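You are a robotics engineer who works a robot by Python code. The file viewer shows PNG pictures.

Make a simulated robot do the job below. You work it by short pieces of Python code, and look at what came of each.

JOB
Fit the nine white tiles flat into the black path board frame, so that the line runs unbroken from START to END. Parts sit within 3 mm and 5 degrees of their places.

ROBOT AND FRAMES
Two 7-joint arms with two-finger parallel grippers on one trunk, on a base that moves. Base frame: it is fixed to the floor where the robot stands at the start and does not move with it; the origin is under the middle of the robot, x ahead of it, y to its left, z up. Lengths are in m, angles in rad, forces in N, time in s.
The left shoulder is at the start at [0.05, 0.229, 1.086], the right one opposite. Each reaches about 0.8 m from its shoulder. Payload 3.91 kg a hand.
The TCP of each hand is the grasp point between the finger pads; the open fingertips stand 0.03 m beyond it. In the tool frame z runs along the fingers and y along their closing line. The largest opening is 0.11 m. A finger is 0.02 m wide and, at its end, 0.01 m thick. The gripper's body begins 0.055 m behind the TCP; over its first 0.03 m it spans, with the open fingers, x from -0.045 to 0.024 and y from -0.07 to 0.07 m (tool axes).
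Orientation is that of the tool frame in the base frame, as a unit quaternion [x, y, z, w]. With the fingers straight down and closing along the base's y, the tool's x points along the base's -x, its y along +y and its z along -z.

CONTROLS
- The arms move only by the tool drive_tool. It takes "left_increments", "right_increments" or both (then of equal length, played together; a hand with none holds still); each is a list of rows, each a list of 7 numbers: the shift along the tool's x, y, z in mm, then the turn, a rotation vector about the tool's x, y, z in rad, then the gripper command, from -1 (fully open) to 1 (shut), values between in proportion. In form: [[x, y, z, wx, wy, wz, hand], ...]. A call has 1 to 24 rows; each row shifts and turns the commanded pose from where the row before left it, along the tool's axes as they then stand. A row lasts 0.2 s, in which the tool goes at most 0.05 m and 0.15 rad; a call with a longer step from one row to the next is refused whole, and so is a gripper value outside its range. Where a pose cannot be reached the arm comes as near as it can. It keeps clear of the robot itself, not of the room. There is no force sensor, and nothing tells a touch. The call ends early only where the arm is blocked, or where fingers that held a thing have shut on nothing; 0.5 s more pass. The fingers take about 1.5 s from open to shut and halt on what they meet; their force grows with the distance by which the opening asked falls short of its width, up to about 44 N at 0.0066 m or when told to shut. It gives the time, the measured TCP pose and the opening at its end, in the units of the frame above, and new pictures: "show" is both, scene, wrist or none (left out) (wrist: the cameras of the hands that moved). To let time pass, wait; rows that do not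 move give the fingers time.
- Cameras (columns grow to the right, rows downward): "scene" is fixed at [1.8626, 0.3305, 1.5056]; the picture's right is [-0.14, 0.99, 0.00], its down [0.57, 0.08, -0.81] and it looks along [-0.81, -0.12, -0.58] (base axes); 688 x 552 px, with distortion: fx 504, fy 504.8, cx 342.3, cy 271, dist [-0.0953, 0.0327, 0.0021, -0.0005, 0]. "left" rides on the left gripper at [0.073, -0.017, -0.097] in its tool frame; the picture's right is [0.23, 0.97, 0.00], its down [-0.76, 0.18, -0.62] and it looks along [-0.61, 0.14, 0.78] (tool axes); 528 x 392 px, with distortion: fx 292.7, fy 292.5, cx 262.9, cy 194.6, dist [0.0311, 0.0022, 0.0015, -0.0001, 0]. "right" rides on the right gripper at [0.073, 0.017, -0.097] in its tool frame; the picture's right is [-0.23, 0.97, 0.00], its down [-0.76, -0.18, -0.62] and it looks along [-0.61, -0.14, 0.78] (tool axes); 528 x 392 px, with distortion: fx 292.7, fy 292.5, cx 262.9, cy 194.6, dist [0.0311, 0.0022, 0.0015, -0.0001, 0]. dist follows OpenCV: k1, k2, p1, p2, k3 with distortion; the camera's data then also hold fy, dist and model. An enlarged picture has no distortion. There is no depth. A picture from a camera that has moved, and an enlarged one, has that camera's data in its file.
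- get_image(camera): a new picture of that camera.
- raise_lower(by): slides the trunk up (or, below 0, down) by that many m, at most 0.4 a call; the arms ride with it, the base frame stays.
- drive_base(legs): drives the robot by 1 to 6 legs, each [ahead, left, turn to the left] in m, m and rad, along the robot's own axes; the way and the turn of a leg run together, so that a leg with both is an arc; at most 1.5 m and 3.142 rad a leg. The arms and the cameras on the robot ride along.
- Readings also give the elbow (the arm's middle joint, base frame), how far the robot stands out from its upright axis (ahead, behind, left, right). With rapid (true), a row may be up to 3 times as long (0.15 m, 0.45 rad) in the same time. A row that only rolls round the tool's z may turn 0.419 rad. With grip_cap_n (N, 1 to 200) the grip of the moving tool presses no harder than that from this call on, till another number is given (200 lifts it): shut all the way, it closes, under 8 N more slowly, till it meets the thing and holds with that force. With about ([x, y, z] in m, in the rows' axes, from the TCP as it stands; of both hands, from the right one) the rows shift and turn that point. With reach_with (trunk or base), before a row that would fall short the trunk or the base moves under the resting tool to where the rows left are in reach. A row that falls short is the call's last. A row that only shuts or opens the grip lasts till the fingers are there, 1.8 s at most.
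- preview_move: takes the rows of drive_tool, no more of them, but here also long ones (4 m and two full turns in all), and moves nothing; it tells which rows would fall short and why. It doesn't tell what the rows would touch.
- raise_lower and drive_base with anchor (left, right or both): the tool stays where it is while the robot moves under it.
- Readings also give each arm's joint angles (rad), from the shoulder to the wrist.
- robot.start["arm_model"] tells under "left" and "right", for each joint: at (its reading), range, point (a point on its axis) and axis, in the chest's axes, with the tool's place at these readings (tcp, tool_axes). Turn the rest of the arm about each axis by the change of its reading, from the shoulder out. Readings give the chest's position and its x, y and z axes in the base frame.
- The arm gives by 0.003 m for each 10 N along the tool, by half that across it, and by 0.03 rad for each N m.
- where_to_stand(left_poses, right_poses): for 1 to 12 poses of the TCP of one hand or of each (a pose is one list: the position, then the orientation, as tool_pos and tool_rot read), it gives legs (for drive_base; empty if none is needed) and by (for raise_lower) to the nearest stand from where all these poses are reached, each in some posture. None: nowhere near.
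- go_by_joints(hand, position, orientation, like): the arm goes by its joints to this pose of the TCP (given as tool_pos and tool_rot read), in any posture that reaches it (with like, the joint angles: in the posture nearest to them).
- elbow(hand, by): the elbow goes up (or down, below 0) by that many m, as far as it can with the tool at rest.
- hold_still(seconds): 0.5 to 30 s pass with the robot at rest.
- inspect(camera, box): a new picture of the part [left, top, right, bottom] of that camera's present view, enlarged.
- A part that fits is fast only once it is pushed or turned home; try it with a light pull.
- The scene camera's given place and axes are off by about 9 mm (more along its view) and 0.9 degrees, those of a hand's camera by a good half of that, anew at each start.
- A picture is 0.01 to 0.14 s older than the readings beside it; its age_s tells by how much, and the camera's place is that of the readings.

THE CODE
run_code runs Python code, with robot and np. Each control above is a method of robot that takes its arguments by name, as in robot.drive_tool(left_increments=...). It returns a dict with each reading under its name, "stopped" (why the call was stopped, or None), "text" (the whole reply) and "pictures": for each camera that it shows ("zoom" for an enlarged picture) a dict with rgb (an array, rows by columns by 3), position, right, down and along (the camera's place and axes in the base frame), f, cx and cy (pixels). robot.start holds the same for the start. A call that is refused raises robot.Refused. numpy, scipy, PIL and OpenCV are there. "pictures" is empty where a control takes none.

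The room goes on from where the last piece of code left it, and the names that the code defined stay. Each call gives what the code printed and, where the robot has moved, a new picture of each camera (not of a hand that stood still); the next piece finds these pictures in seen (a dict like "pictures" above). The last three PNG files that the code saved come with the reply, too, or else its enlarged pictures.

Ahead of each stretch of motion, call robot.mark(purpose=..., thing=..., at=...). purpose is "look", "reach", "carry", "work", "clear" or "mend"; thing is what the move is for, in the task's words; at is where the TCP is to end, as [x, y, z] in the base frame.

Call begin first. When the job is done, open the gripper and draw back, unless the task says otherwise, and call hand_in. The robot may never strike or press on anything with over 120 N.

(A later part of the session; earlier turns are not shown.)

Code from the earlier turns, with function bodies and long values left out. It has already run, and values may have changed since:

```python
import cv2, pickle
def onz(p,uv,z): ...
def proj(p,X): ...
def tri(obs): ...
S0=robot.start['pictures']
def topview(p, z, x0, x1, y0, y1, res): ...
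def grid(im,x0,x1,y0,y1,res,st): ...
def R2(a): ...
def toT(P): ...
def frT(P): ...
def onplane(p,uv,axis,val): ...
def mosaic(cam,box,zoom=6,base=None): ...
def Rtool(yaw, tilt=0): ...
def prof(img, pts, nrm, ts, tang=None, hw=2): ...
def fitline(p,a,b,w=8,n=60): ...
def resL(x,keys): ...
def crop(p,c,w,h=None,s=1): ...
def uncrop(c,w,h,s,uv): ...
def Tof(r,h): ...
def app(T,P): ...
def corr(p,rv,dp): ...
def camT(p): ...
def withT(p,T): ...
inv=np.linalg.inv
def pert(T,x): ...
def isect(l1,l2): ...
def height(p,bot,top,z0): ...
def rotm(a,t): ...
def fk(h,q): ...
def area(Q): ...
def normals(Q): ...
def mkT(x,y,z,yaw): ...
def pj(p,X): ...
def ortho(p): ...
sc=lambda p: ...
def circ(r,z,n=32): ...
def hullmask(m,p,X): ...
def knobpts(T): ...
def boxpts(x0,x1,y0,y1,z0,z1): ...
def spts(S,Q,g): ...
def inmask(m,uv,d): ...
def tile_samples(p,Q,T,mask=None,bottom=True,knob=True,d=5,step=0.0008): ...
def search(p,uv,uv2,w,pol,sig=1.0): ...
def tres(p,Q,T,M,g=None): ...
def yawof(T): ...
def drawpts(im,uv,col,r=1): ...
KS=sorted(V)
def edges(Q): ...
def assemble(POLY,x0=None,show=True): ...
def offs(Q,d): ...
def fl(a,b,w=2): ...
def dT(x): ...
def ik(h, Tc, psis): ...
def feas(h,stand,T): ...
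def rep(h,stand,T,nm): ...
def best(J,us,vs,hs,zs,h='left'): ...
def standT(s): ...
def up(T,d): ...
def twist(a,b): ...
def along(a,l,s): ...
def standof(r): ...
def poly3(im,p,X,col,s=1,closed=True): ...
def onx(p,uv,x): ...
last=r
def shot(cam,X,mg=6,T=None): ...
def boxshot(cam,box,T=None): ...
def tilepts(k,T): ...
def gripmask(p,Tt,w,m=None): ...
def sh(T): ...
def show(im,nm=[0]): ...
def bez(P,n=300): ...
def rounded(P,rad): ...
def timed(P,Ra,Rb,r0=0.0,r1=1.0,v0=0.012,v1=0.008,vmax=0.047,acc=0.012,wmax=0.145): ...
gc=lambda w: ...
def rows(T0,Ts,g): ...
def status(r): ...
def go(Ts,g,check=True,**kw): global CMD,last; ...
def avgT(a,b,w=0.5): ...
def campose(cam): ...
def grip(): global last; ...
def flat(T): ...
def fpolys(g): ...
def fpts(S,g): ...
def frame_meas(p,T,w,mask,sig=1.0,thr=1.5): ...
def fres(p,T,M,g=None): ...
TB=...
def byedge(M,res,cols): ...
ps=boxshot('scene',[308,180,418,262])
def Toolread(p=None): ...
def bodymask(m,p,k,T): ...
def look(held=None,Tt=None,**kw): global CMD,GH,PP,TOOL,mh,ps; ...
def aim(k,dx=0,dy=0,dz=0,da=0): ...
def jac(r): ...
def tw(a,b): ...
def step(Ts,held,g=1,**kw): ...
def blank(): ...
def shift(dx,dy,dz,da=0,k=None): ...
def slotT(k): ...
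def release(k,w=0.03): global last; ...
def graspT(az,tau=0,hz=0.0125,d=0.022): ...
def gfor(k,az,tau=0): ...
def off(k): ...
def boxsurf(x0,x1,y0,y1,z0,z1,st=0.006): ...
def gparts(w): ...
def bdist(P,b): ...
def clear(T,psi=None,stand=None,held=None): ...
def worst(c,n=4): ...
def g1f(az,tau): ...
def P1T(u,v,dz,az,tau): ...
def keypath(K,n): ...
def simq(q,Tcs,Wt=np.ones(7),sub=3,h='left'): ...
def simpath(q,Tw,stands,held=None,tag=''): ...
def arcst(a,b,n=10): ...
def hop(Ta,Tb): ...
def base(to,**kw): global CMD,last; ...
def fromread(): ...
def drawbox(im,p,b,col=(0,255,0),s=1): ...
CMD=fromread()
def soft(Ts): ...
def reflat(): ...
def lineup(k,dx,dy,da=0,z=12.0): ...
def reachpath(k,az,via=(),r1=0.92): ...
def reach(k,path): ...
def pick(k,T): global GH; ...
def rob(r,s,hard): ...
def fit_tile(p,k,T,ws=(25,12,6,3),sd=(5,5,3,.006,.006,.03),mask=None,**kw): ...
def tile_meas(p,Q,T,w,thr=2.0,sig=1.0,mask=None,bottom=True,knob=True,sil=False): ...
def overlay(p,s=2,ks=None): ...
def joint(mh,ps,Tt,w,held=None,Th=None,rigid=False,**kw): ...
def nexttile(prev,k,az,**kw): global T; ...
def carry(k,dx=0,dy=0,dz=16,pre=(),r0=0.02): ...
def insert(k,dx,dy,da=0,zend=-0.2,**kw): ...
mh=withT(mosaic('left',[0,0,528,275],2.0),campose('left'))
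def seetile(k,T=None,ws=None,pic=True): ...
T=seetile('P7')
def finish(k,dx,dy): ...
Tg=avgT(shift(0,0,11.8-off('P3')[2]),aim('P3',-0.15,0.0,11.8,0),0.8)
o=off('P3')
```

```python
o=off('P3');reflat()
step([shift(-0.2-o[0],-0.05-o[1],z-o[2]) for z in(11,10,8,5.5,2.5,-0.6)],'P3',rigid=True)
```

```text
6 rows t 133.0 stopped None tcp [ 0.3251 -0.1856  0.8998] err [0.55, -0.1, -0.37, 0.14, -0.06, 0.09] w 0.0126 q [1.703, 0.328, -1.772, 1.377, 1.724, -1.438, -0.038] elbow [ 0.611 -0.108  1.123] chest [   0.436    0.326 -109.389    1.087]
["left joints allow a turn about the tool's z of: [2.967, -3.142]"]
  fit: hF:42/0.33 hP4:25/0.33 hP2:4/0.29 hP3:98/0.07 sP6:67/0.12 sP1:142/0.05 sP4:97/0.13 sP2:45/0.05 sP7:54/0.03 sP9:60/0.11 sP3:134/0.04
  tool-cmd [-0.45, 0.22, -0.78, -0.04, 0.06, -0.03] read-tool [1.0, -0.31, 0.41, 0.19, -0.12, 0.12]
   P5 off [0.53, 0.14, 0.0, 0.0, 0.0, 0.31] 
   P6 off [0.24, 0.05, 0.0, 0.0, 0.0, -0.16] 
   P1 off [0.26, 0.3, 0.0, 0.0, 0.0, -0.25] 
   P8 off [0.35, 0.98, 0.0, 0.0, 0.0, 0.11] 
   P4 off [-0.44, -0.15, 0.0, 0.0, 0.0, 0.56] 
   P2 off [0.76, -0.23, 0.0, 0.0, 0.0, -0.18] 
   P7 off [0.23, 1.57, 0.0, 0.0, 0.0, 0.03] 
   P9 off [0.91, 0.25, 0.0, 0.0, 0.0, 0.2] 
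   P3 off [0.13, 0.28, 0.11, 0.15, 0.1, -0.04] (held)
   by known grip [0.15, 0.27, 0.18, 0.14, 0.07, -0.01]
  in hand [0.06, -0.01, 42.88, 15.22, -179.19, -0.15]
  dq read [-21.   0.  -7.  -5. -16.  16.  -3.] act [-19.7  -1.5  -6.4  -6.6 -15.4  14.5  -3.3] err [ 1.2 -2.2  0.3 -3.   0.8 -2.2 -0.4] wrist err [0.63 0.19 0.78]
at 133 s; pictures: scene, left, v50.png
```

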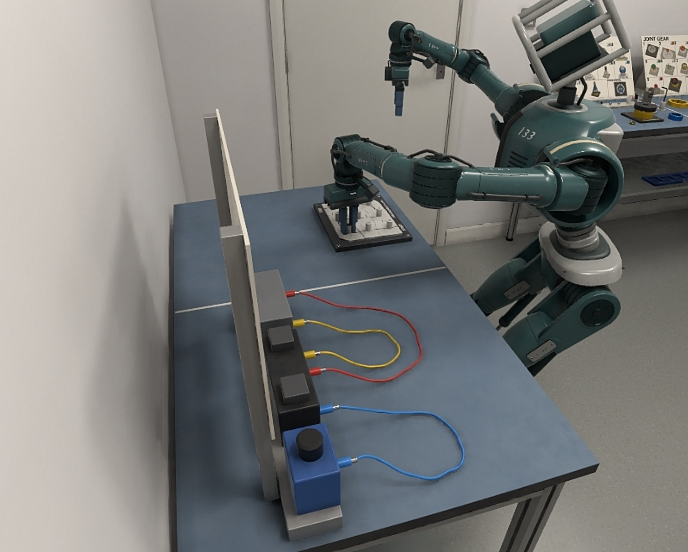

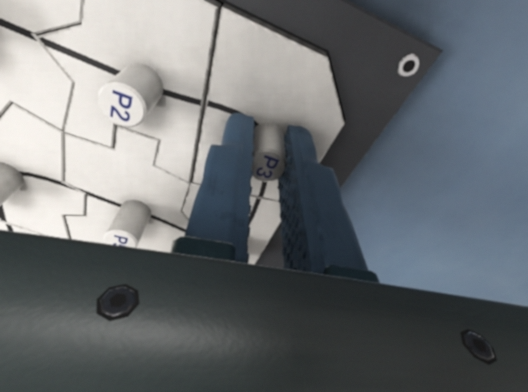

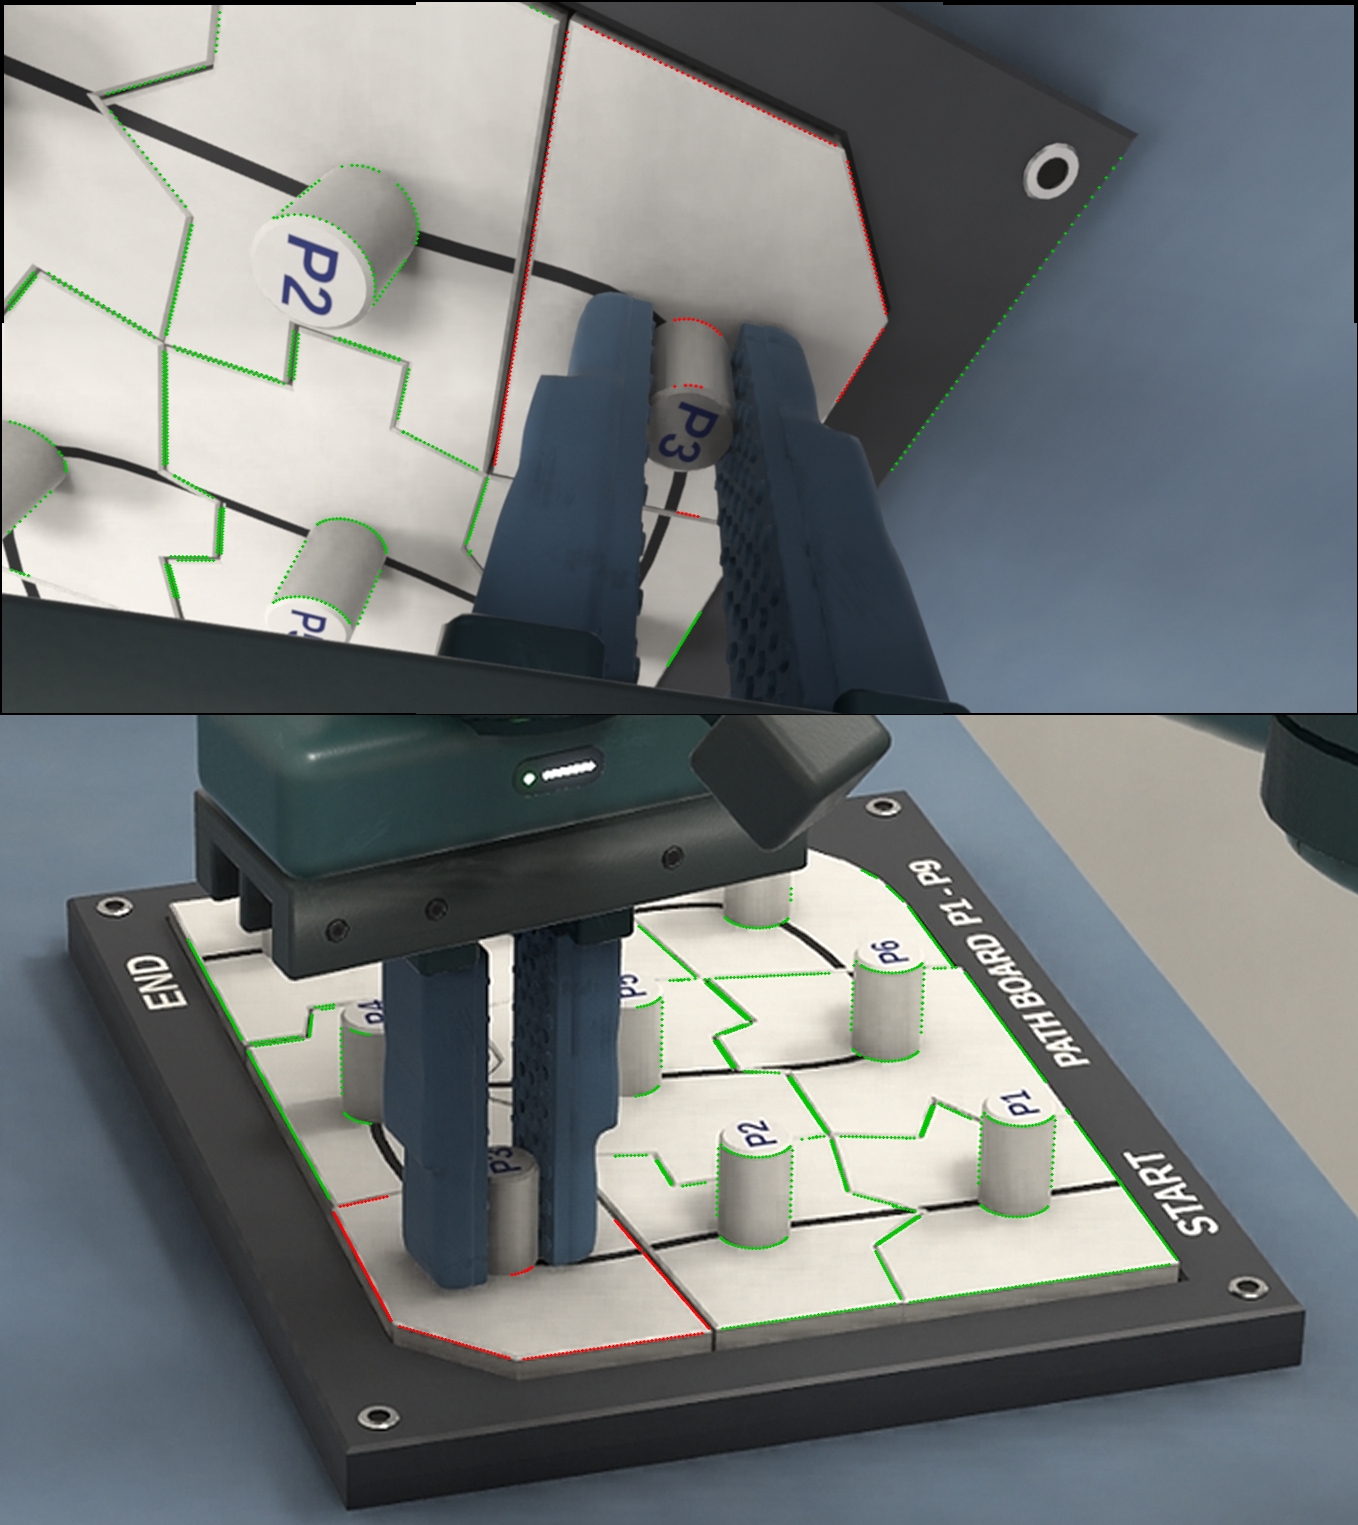

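```python
reflat();b=frT([0.385,-0.14,1.05])[0];a=CMD[:3,3]
path=timed(rounded([a,a+[0,0,0.075],b],0.04),CMD[:3,:3],CMD[:3,:3],v0=0.008,v1=0.015)
release('P3',0.032)
robot.mark(purpose='clear',thing='white tile P3',at=b.tolist())
go(path,[gc(0.032) if T[2,3]<a[2]+0.06 else -1 for T in path])
look(None,avgT(CMD,fromread()),wins=((10,3),(6,3),(4,3),(3,2)),pic=False)
Tt,Pf,_=joint(mh,ps,TOOL,last['left_grip_width'],wins=((4,2),(3,2)),pic=False,free=KS)
pz=shot('left',app(TB,boxpts(-.125,.125,-.1,.1,0,.03)),2)
show(cv2.resize(pz['rgb'],None,fx=2,fy=2,interpolation=cv2.INTER_CUBIC));show(cv2.resize(ps['rgb'],None,fx=2,fy=2,interpolation=cv2.INTER_CUBIC))
```

```text
t 133.5 stopped None tcp [ 0.3253 -0.1859  0.8996] err [1.15, 0.02, 0.61, 0.19, -0.12, 0.12] w 0.032 q [1.703, 0.328, -1.77, 1.375, 1.724, -1.438, -0.04] elbow [ 0.611 -0.108  1.123] chest [   0.436    0.326 -109.389    1.088]
["left joints allow a turn about the tool's z of: [2.967, -3.142]"]
7 rows t 135.4 stopped None tcp [ 0.3871 -0.1418  1.0481] err [1.82, 2.09, 1.9, 0.22, -0.23, 0.12] w 0.11 q [1.972, 0.524, -1.634, 1.623, 1.927, -1.684, 0.045] elbow [ 0.681 -0.088  1.195] chest [   0.436    0.325 -109.389    1.087]
["left joints allow a turn about the tool's z of: [2.967, -3.316]"]
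  fit: hF:547/0.14 hP6:56/0.06 hP1:141/0.06 hP8:31/0.15 hP4:86/0.13 hP2:43/0.05 hP7:126/0.09 hP9:108/0.10 hP3:101/0.08 sP6:65/0.07 sP1:140/0.10 sP8:34/0.15 sP4:86/0.08 sP2:43/0.05 sP7:103/0.09 sP9:109/0.16 sP3:133/0.05
  tool-cmd [0.86, 1.35, 0.97, 0.21, -0.2, -0.01] read-tool [0.96, 0.75, 0.93, 0.01, -0.03, 0.13]
   P5 off [0.33, -0.34, 0.0, 0.0, 0.0, 1.39] 
   P6 off [0.06, 0.05, 0.0, 0.0, 0.0, -0.11] 
   P1 off [0.51, -0.4, 0.0, 0.0, 0.0, -0.05] 
   P8 off [0.31, 0.97, 0.0, 0.0, 0.0, 0.13] 
   P4 off [-0.21, -0.22, 0.0, 0.0, 0.0, 0.61] 
   P2 off [0.62, -1.18, 0.0, 0.0, 0.0, -0.01] 
   P7 off [0.54, 1.51, 0.0, 0.0, 0.0, 0.33] 
   P9 off [0.46, 0.26, 0.0, 0.0, 0.0, 0.07] 
   P3 off [0.51, -1.99, 0.0, 0.0, 0.0, -0.03] 
  fit: hF:547/0.11 hP6:57/0.05 hP1:142/0.07 hP8:31/0.02 hP4:86/0.12 hP2:42/0.05 hP7:126/0.07 hP9:108/0.10 hP3:101/0.06 sP6:65/0.04 sP1:141/0.09 sP8:34/0.05 sP4:86/0.08 sP2:42/0.06 sP7:104/0.07 sP9:109/0.16 sP3:133/0.06
  tool-cmd [0.05, 0.02, 0.05, 0.01, -0.02, 0.0] read-tool [0.9, 0.73, 0.88, -0.0, -0.01, 0.13]
   P5 off [0.36, -0.42, -0.09, -0.1, 0.39, 1.38] 
   P6 off [-0.14, 0.09, 0.14, 0.01, 0.31, -0.21] 
   P1 off [0.45, -0.41, 0.0, -0.23, 0.13, -0.13] 
   P8 off [0.87, 0.72, -0.34, -0.07, 0.1, 0.02] 
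   P4 off [-0.09, -0.21, -0.07, 0.09, 0.03, 0.61] 
   P2 off [0.57, -1.2, -0.12, 0.01, 0.22, -0.04] 
   P7 off [0.84, 1.43, -0.18, 0.04, 0.06, 0.34] 
   P9 off [0.73, 0.3, -0.04, 0.22, 0.37, 0.1] 
   P3 off [0.5, -1.99, -0.12, 0.08, 0.17, -0.04]
at 135 s; pictures: scene, left, v51.png, v52.png
```

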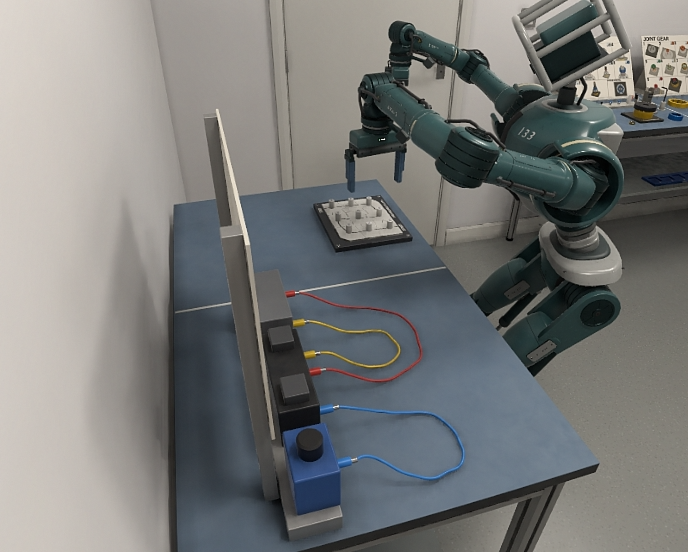

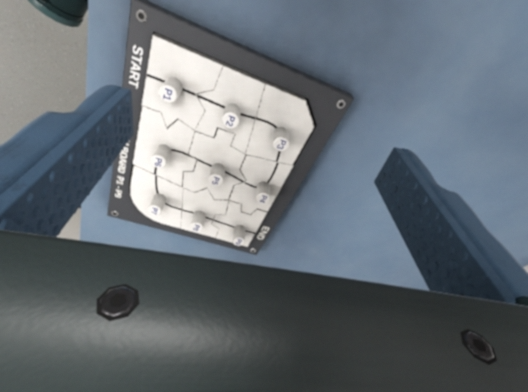

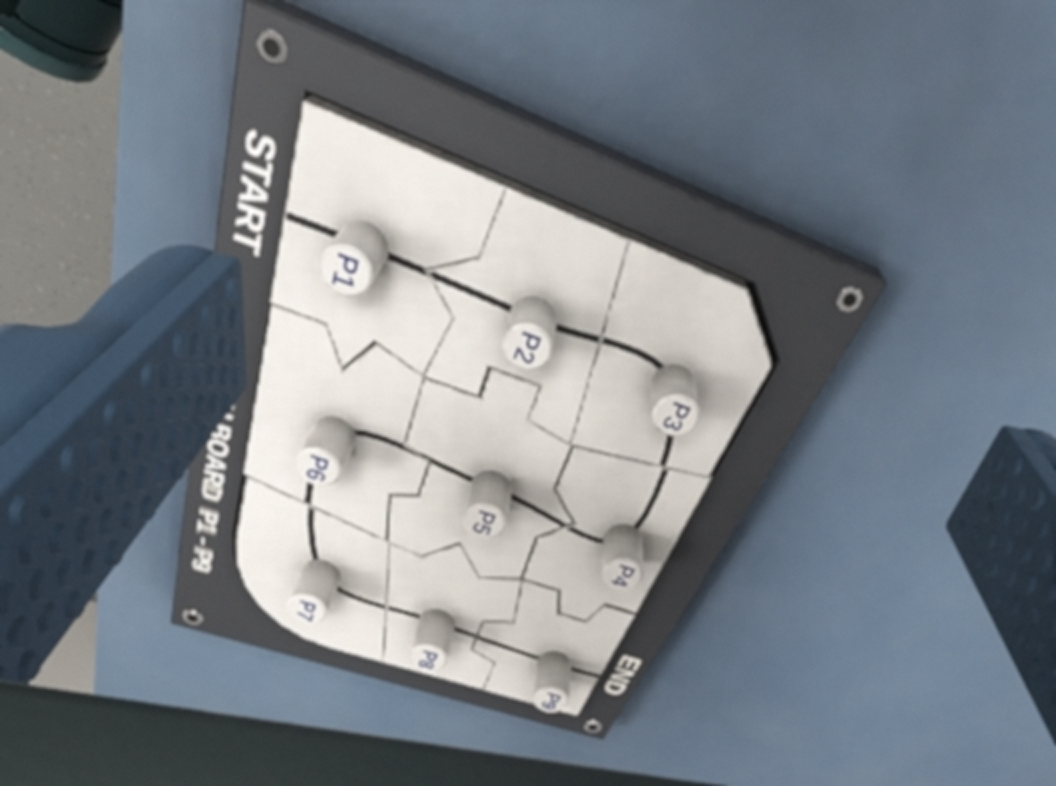

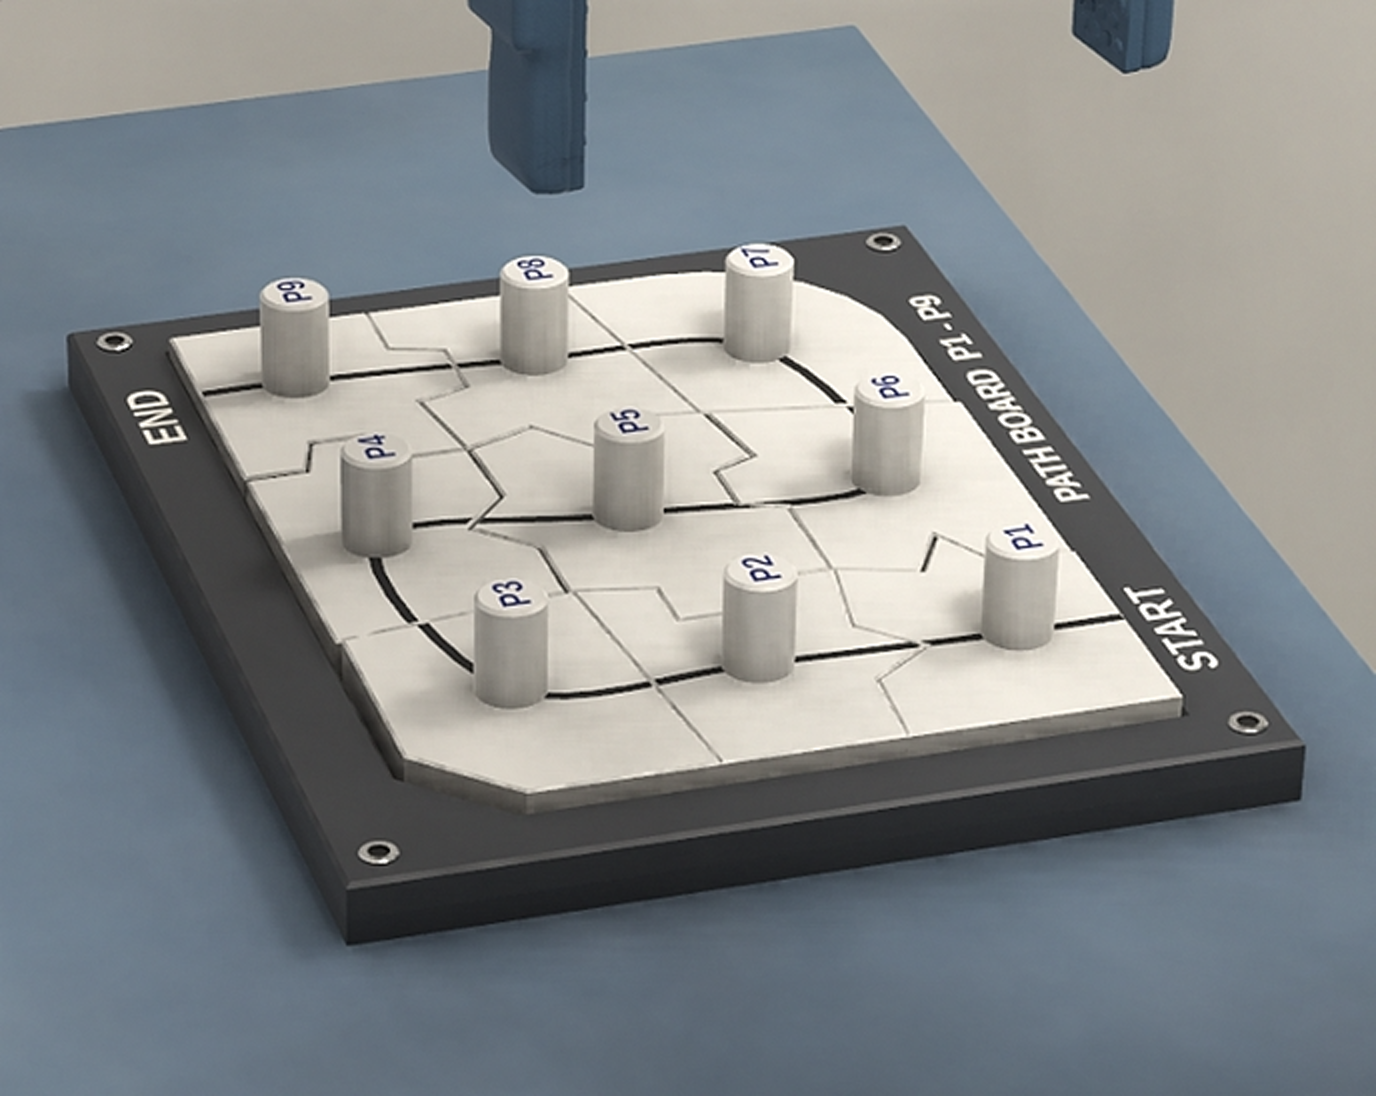

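```python
now=robot.get_image(camera='scene')['pictures']['scene']['rgb']
d=np.clip(np.abs(now.astype(int)-S0['scene']['rgb'].astype(int))*3,0,255).astype(np.uint8)
show(np.hstack([now,d]))
M=frame_meas(ps,TB,2,np.zeros(ps['rgb'].shape[:2],np.uint8));k=M[0][:,3]==0;print('frame edge shift px',np.median(abs(fres(ps,TB,M)[k])))
for k in KS:o=np.array(sh(inv(slotT(k))@Pf[k]));print(k,'mm',np.linalg.norm(o[:3]).round(2),'deg',np.linalg.norm(o[3:]).round(2))
```

```text
frame edge shift px 0.07994618347565807
P1 mm 0.61 deg 0.29
P2 mm 1.33 deg 0.22
P3 mm 2.06 deg 0.19
P4 mm 0.24 deg 0.62
P5 mm 0.56 deg 1.44
P6 mm 0.22 deg 0.37
P7 mm 1.67 deg 0.35
P8 mm 1.18 deg 0.12
P9 mm 0.79 deg 0.44
at 135 s; pictures: v53.png
```

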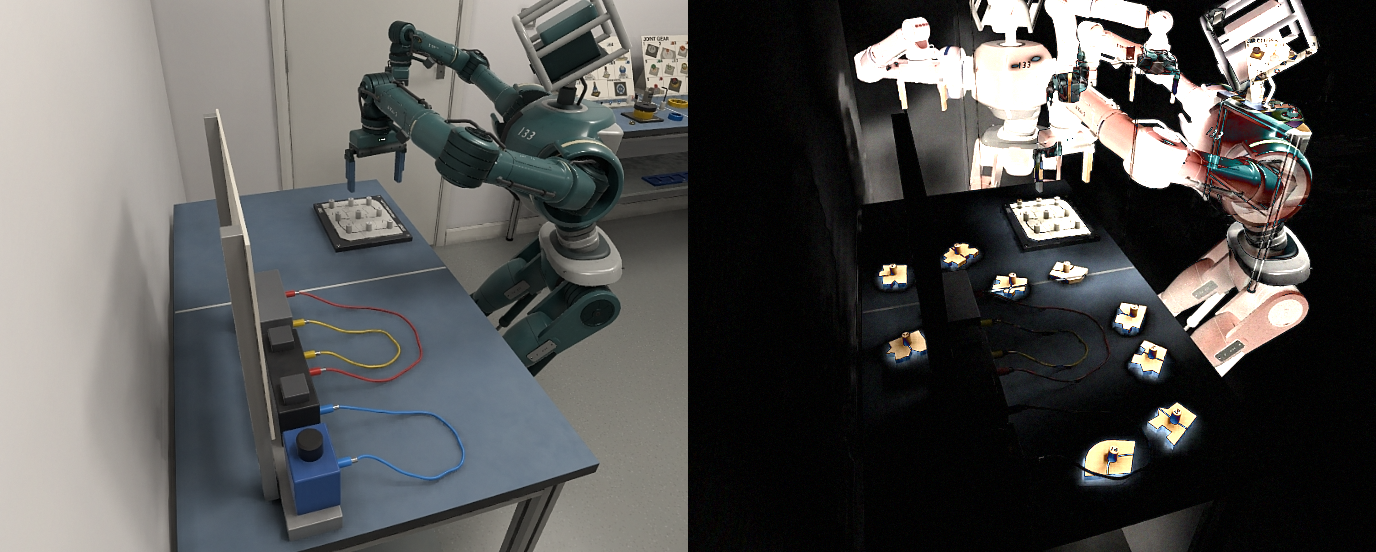

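Request:
hand_in()

```text
Handed in.
```

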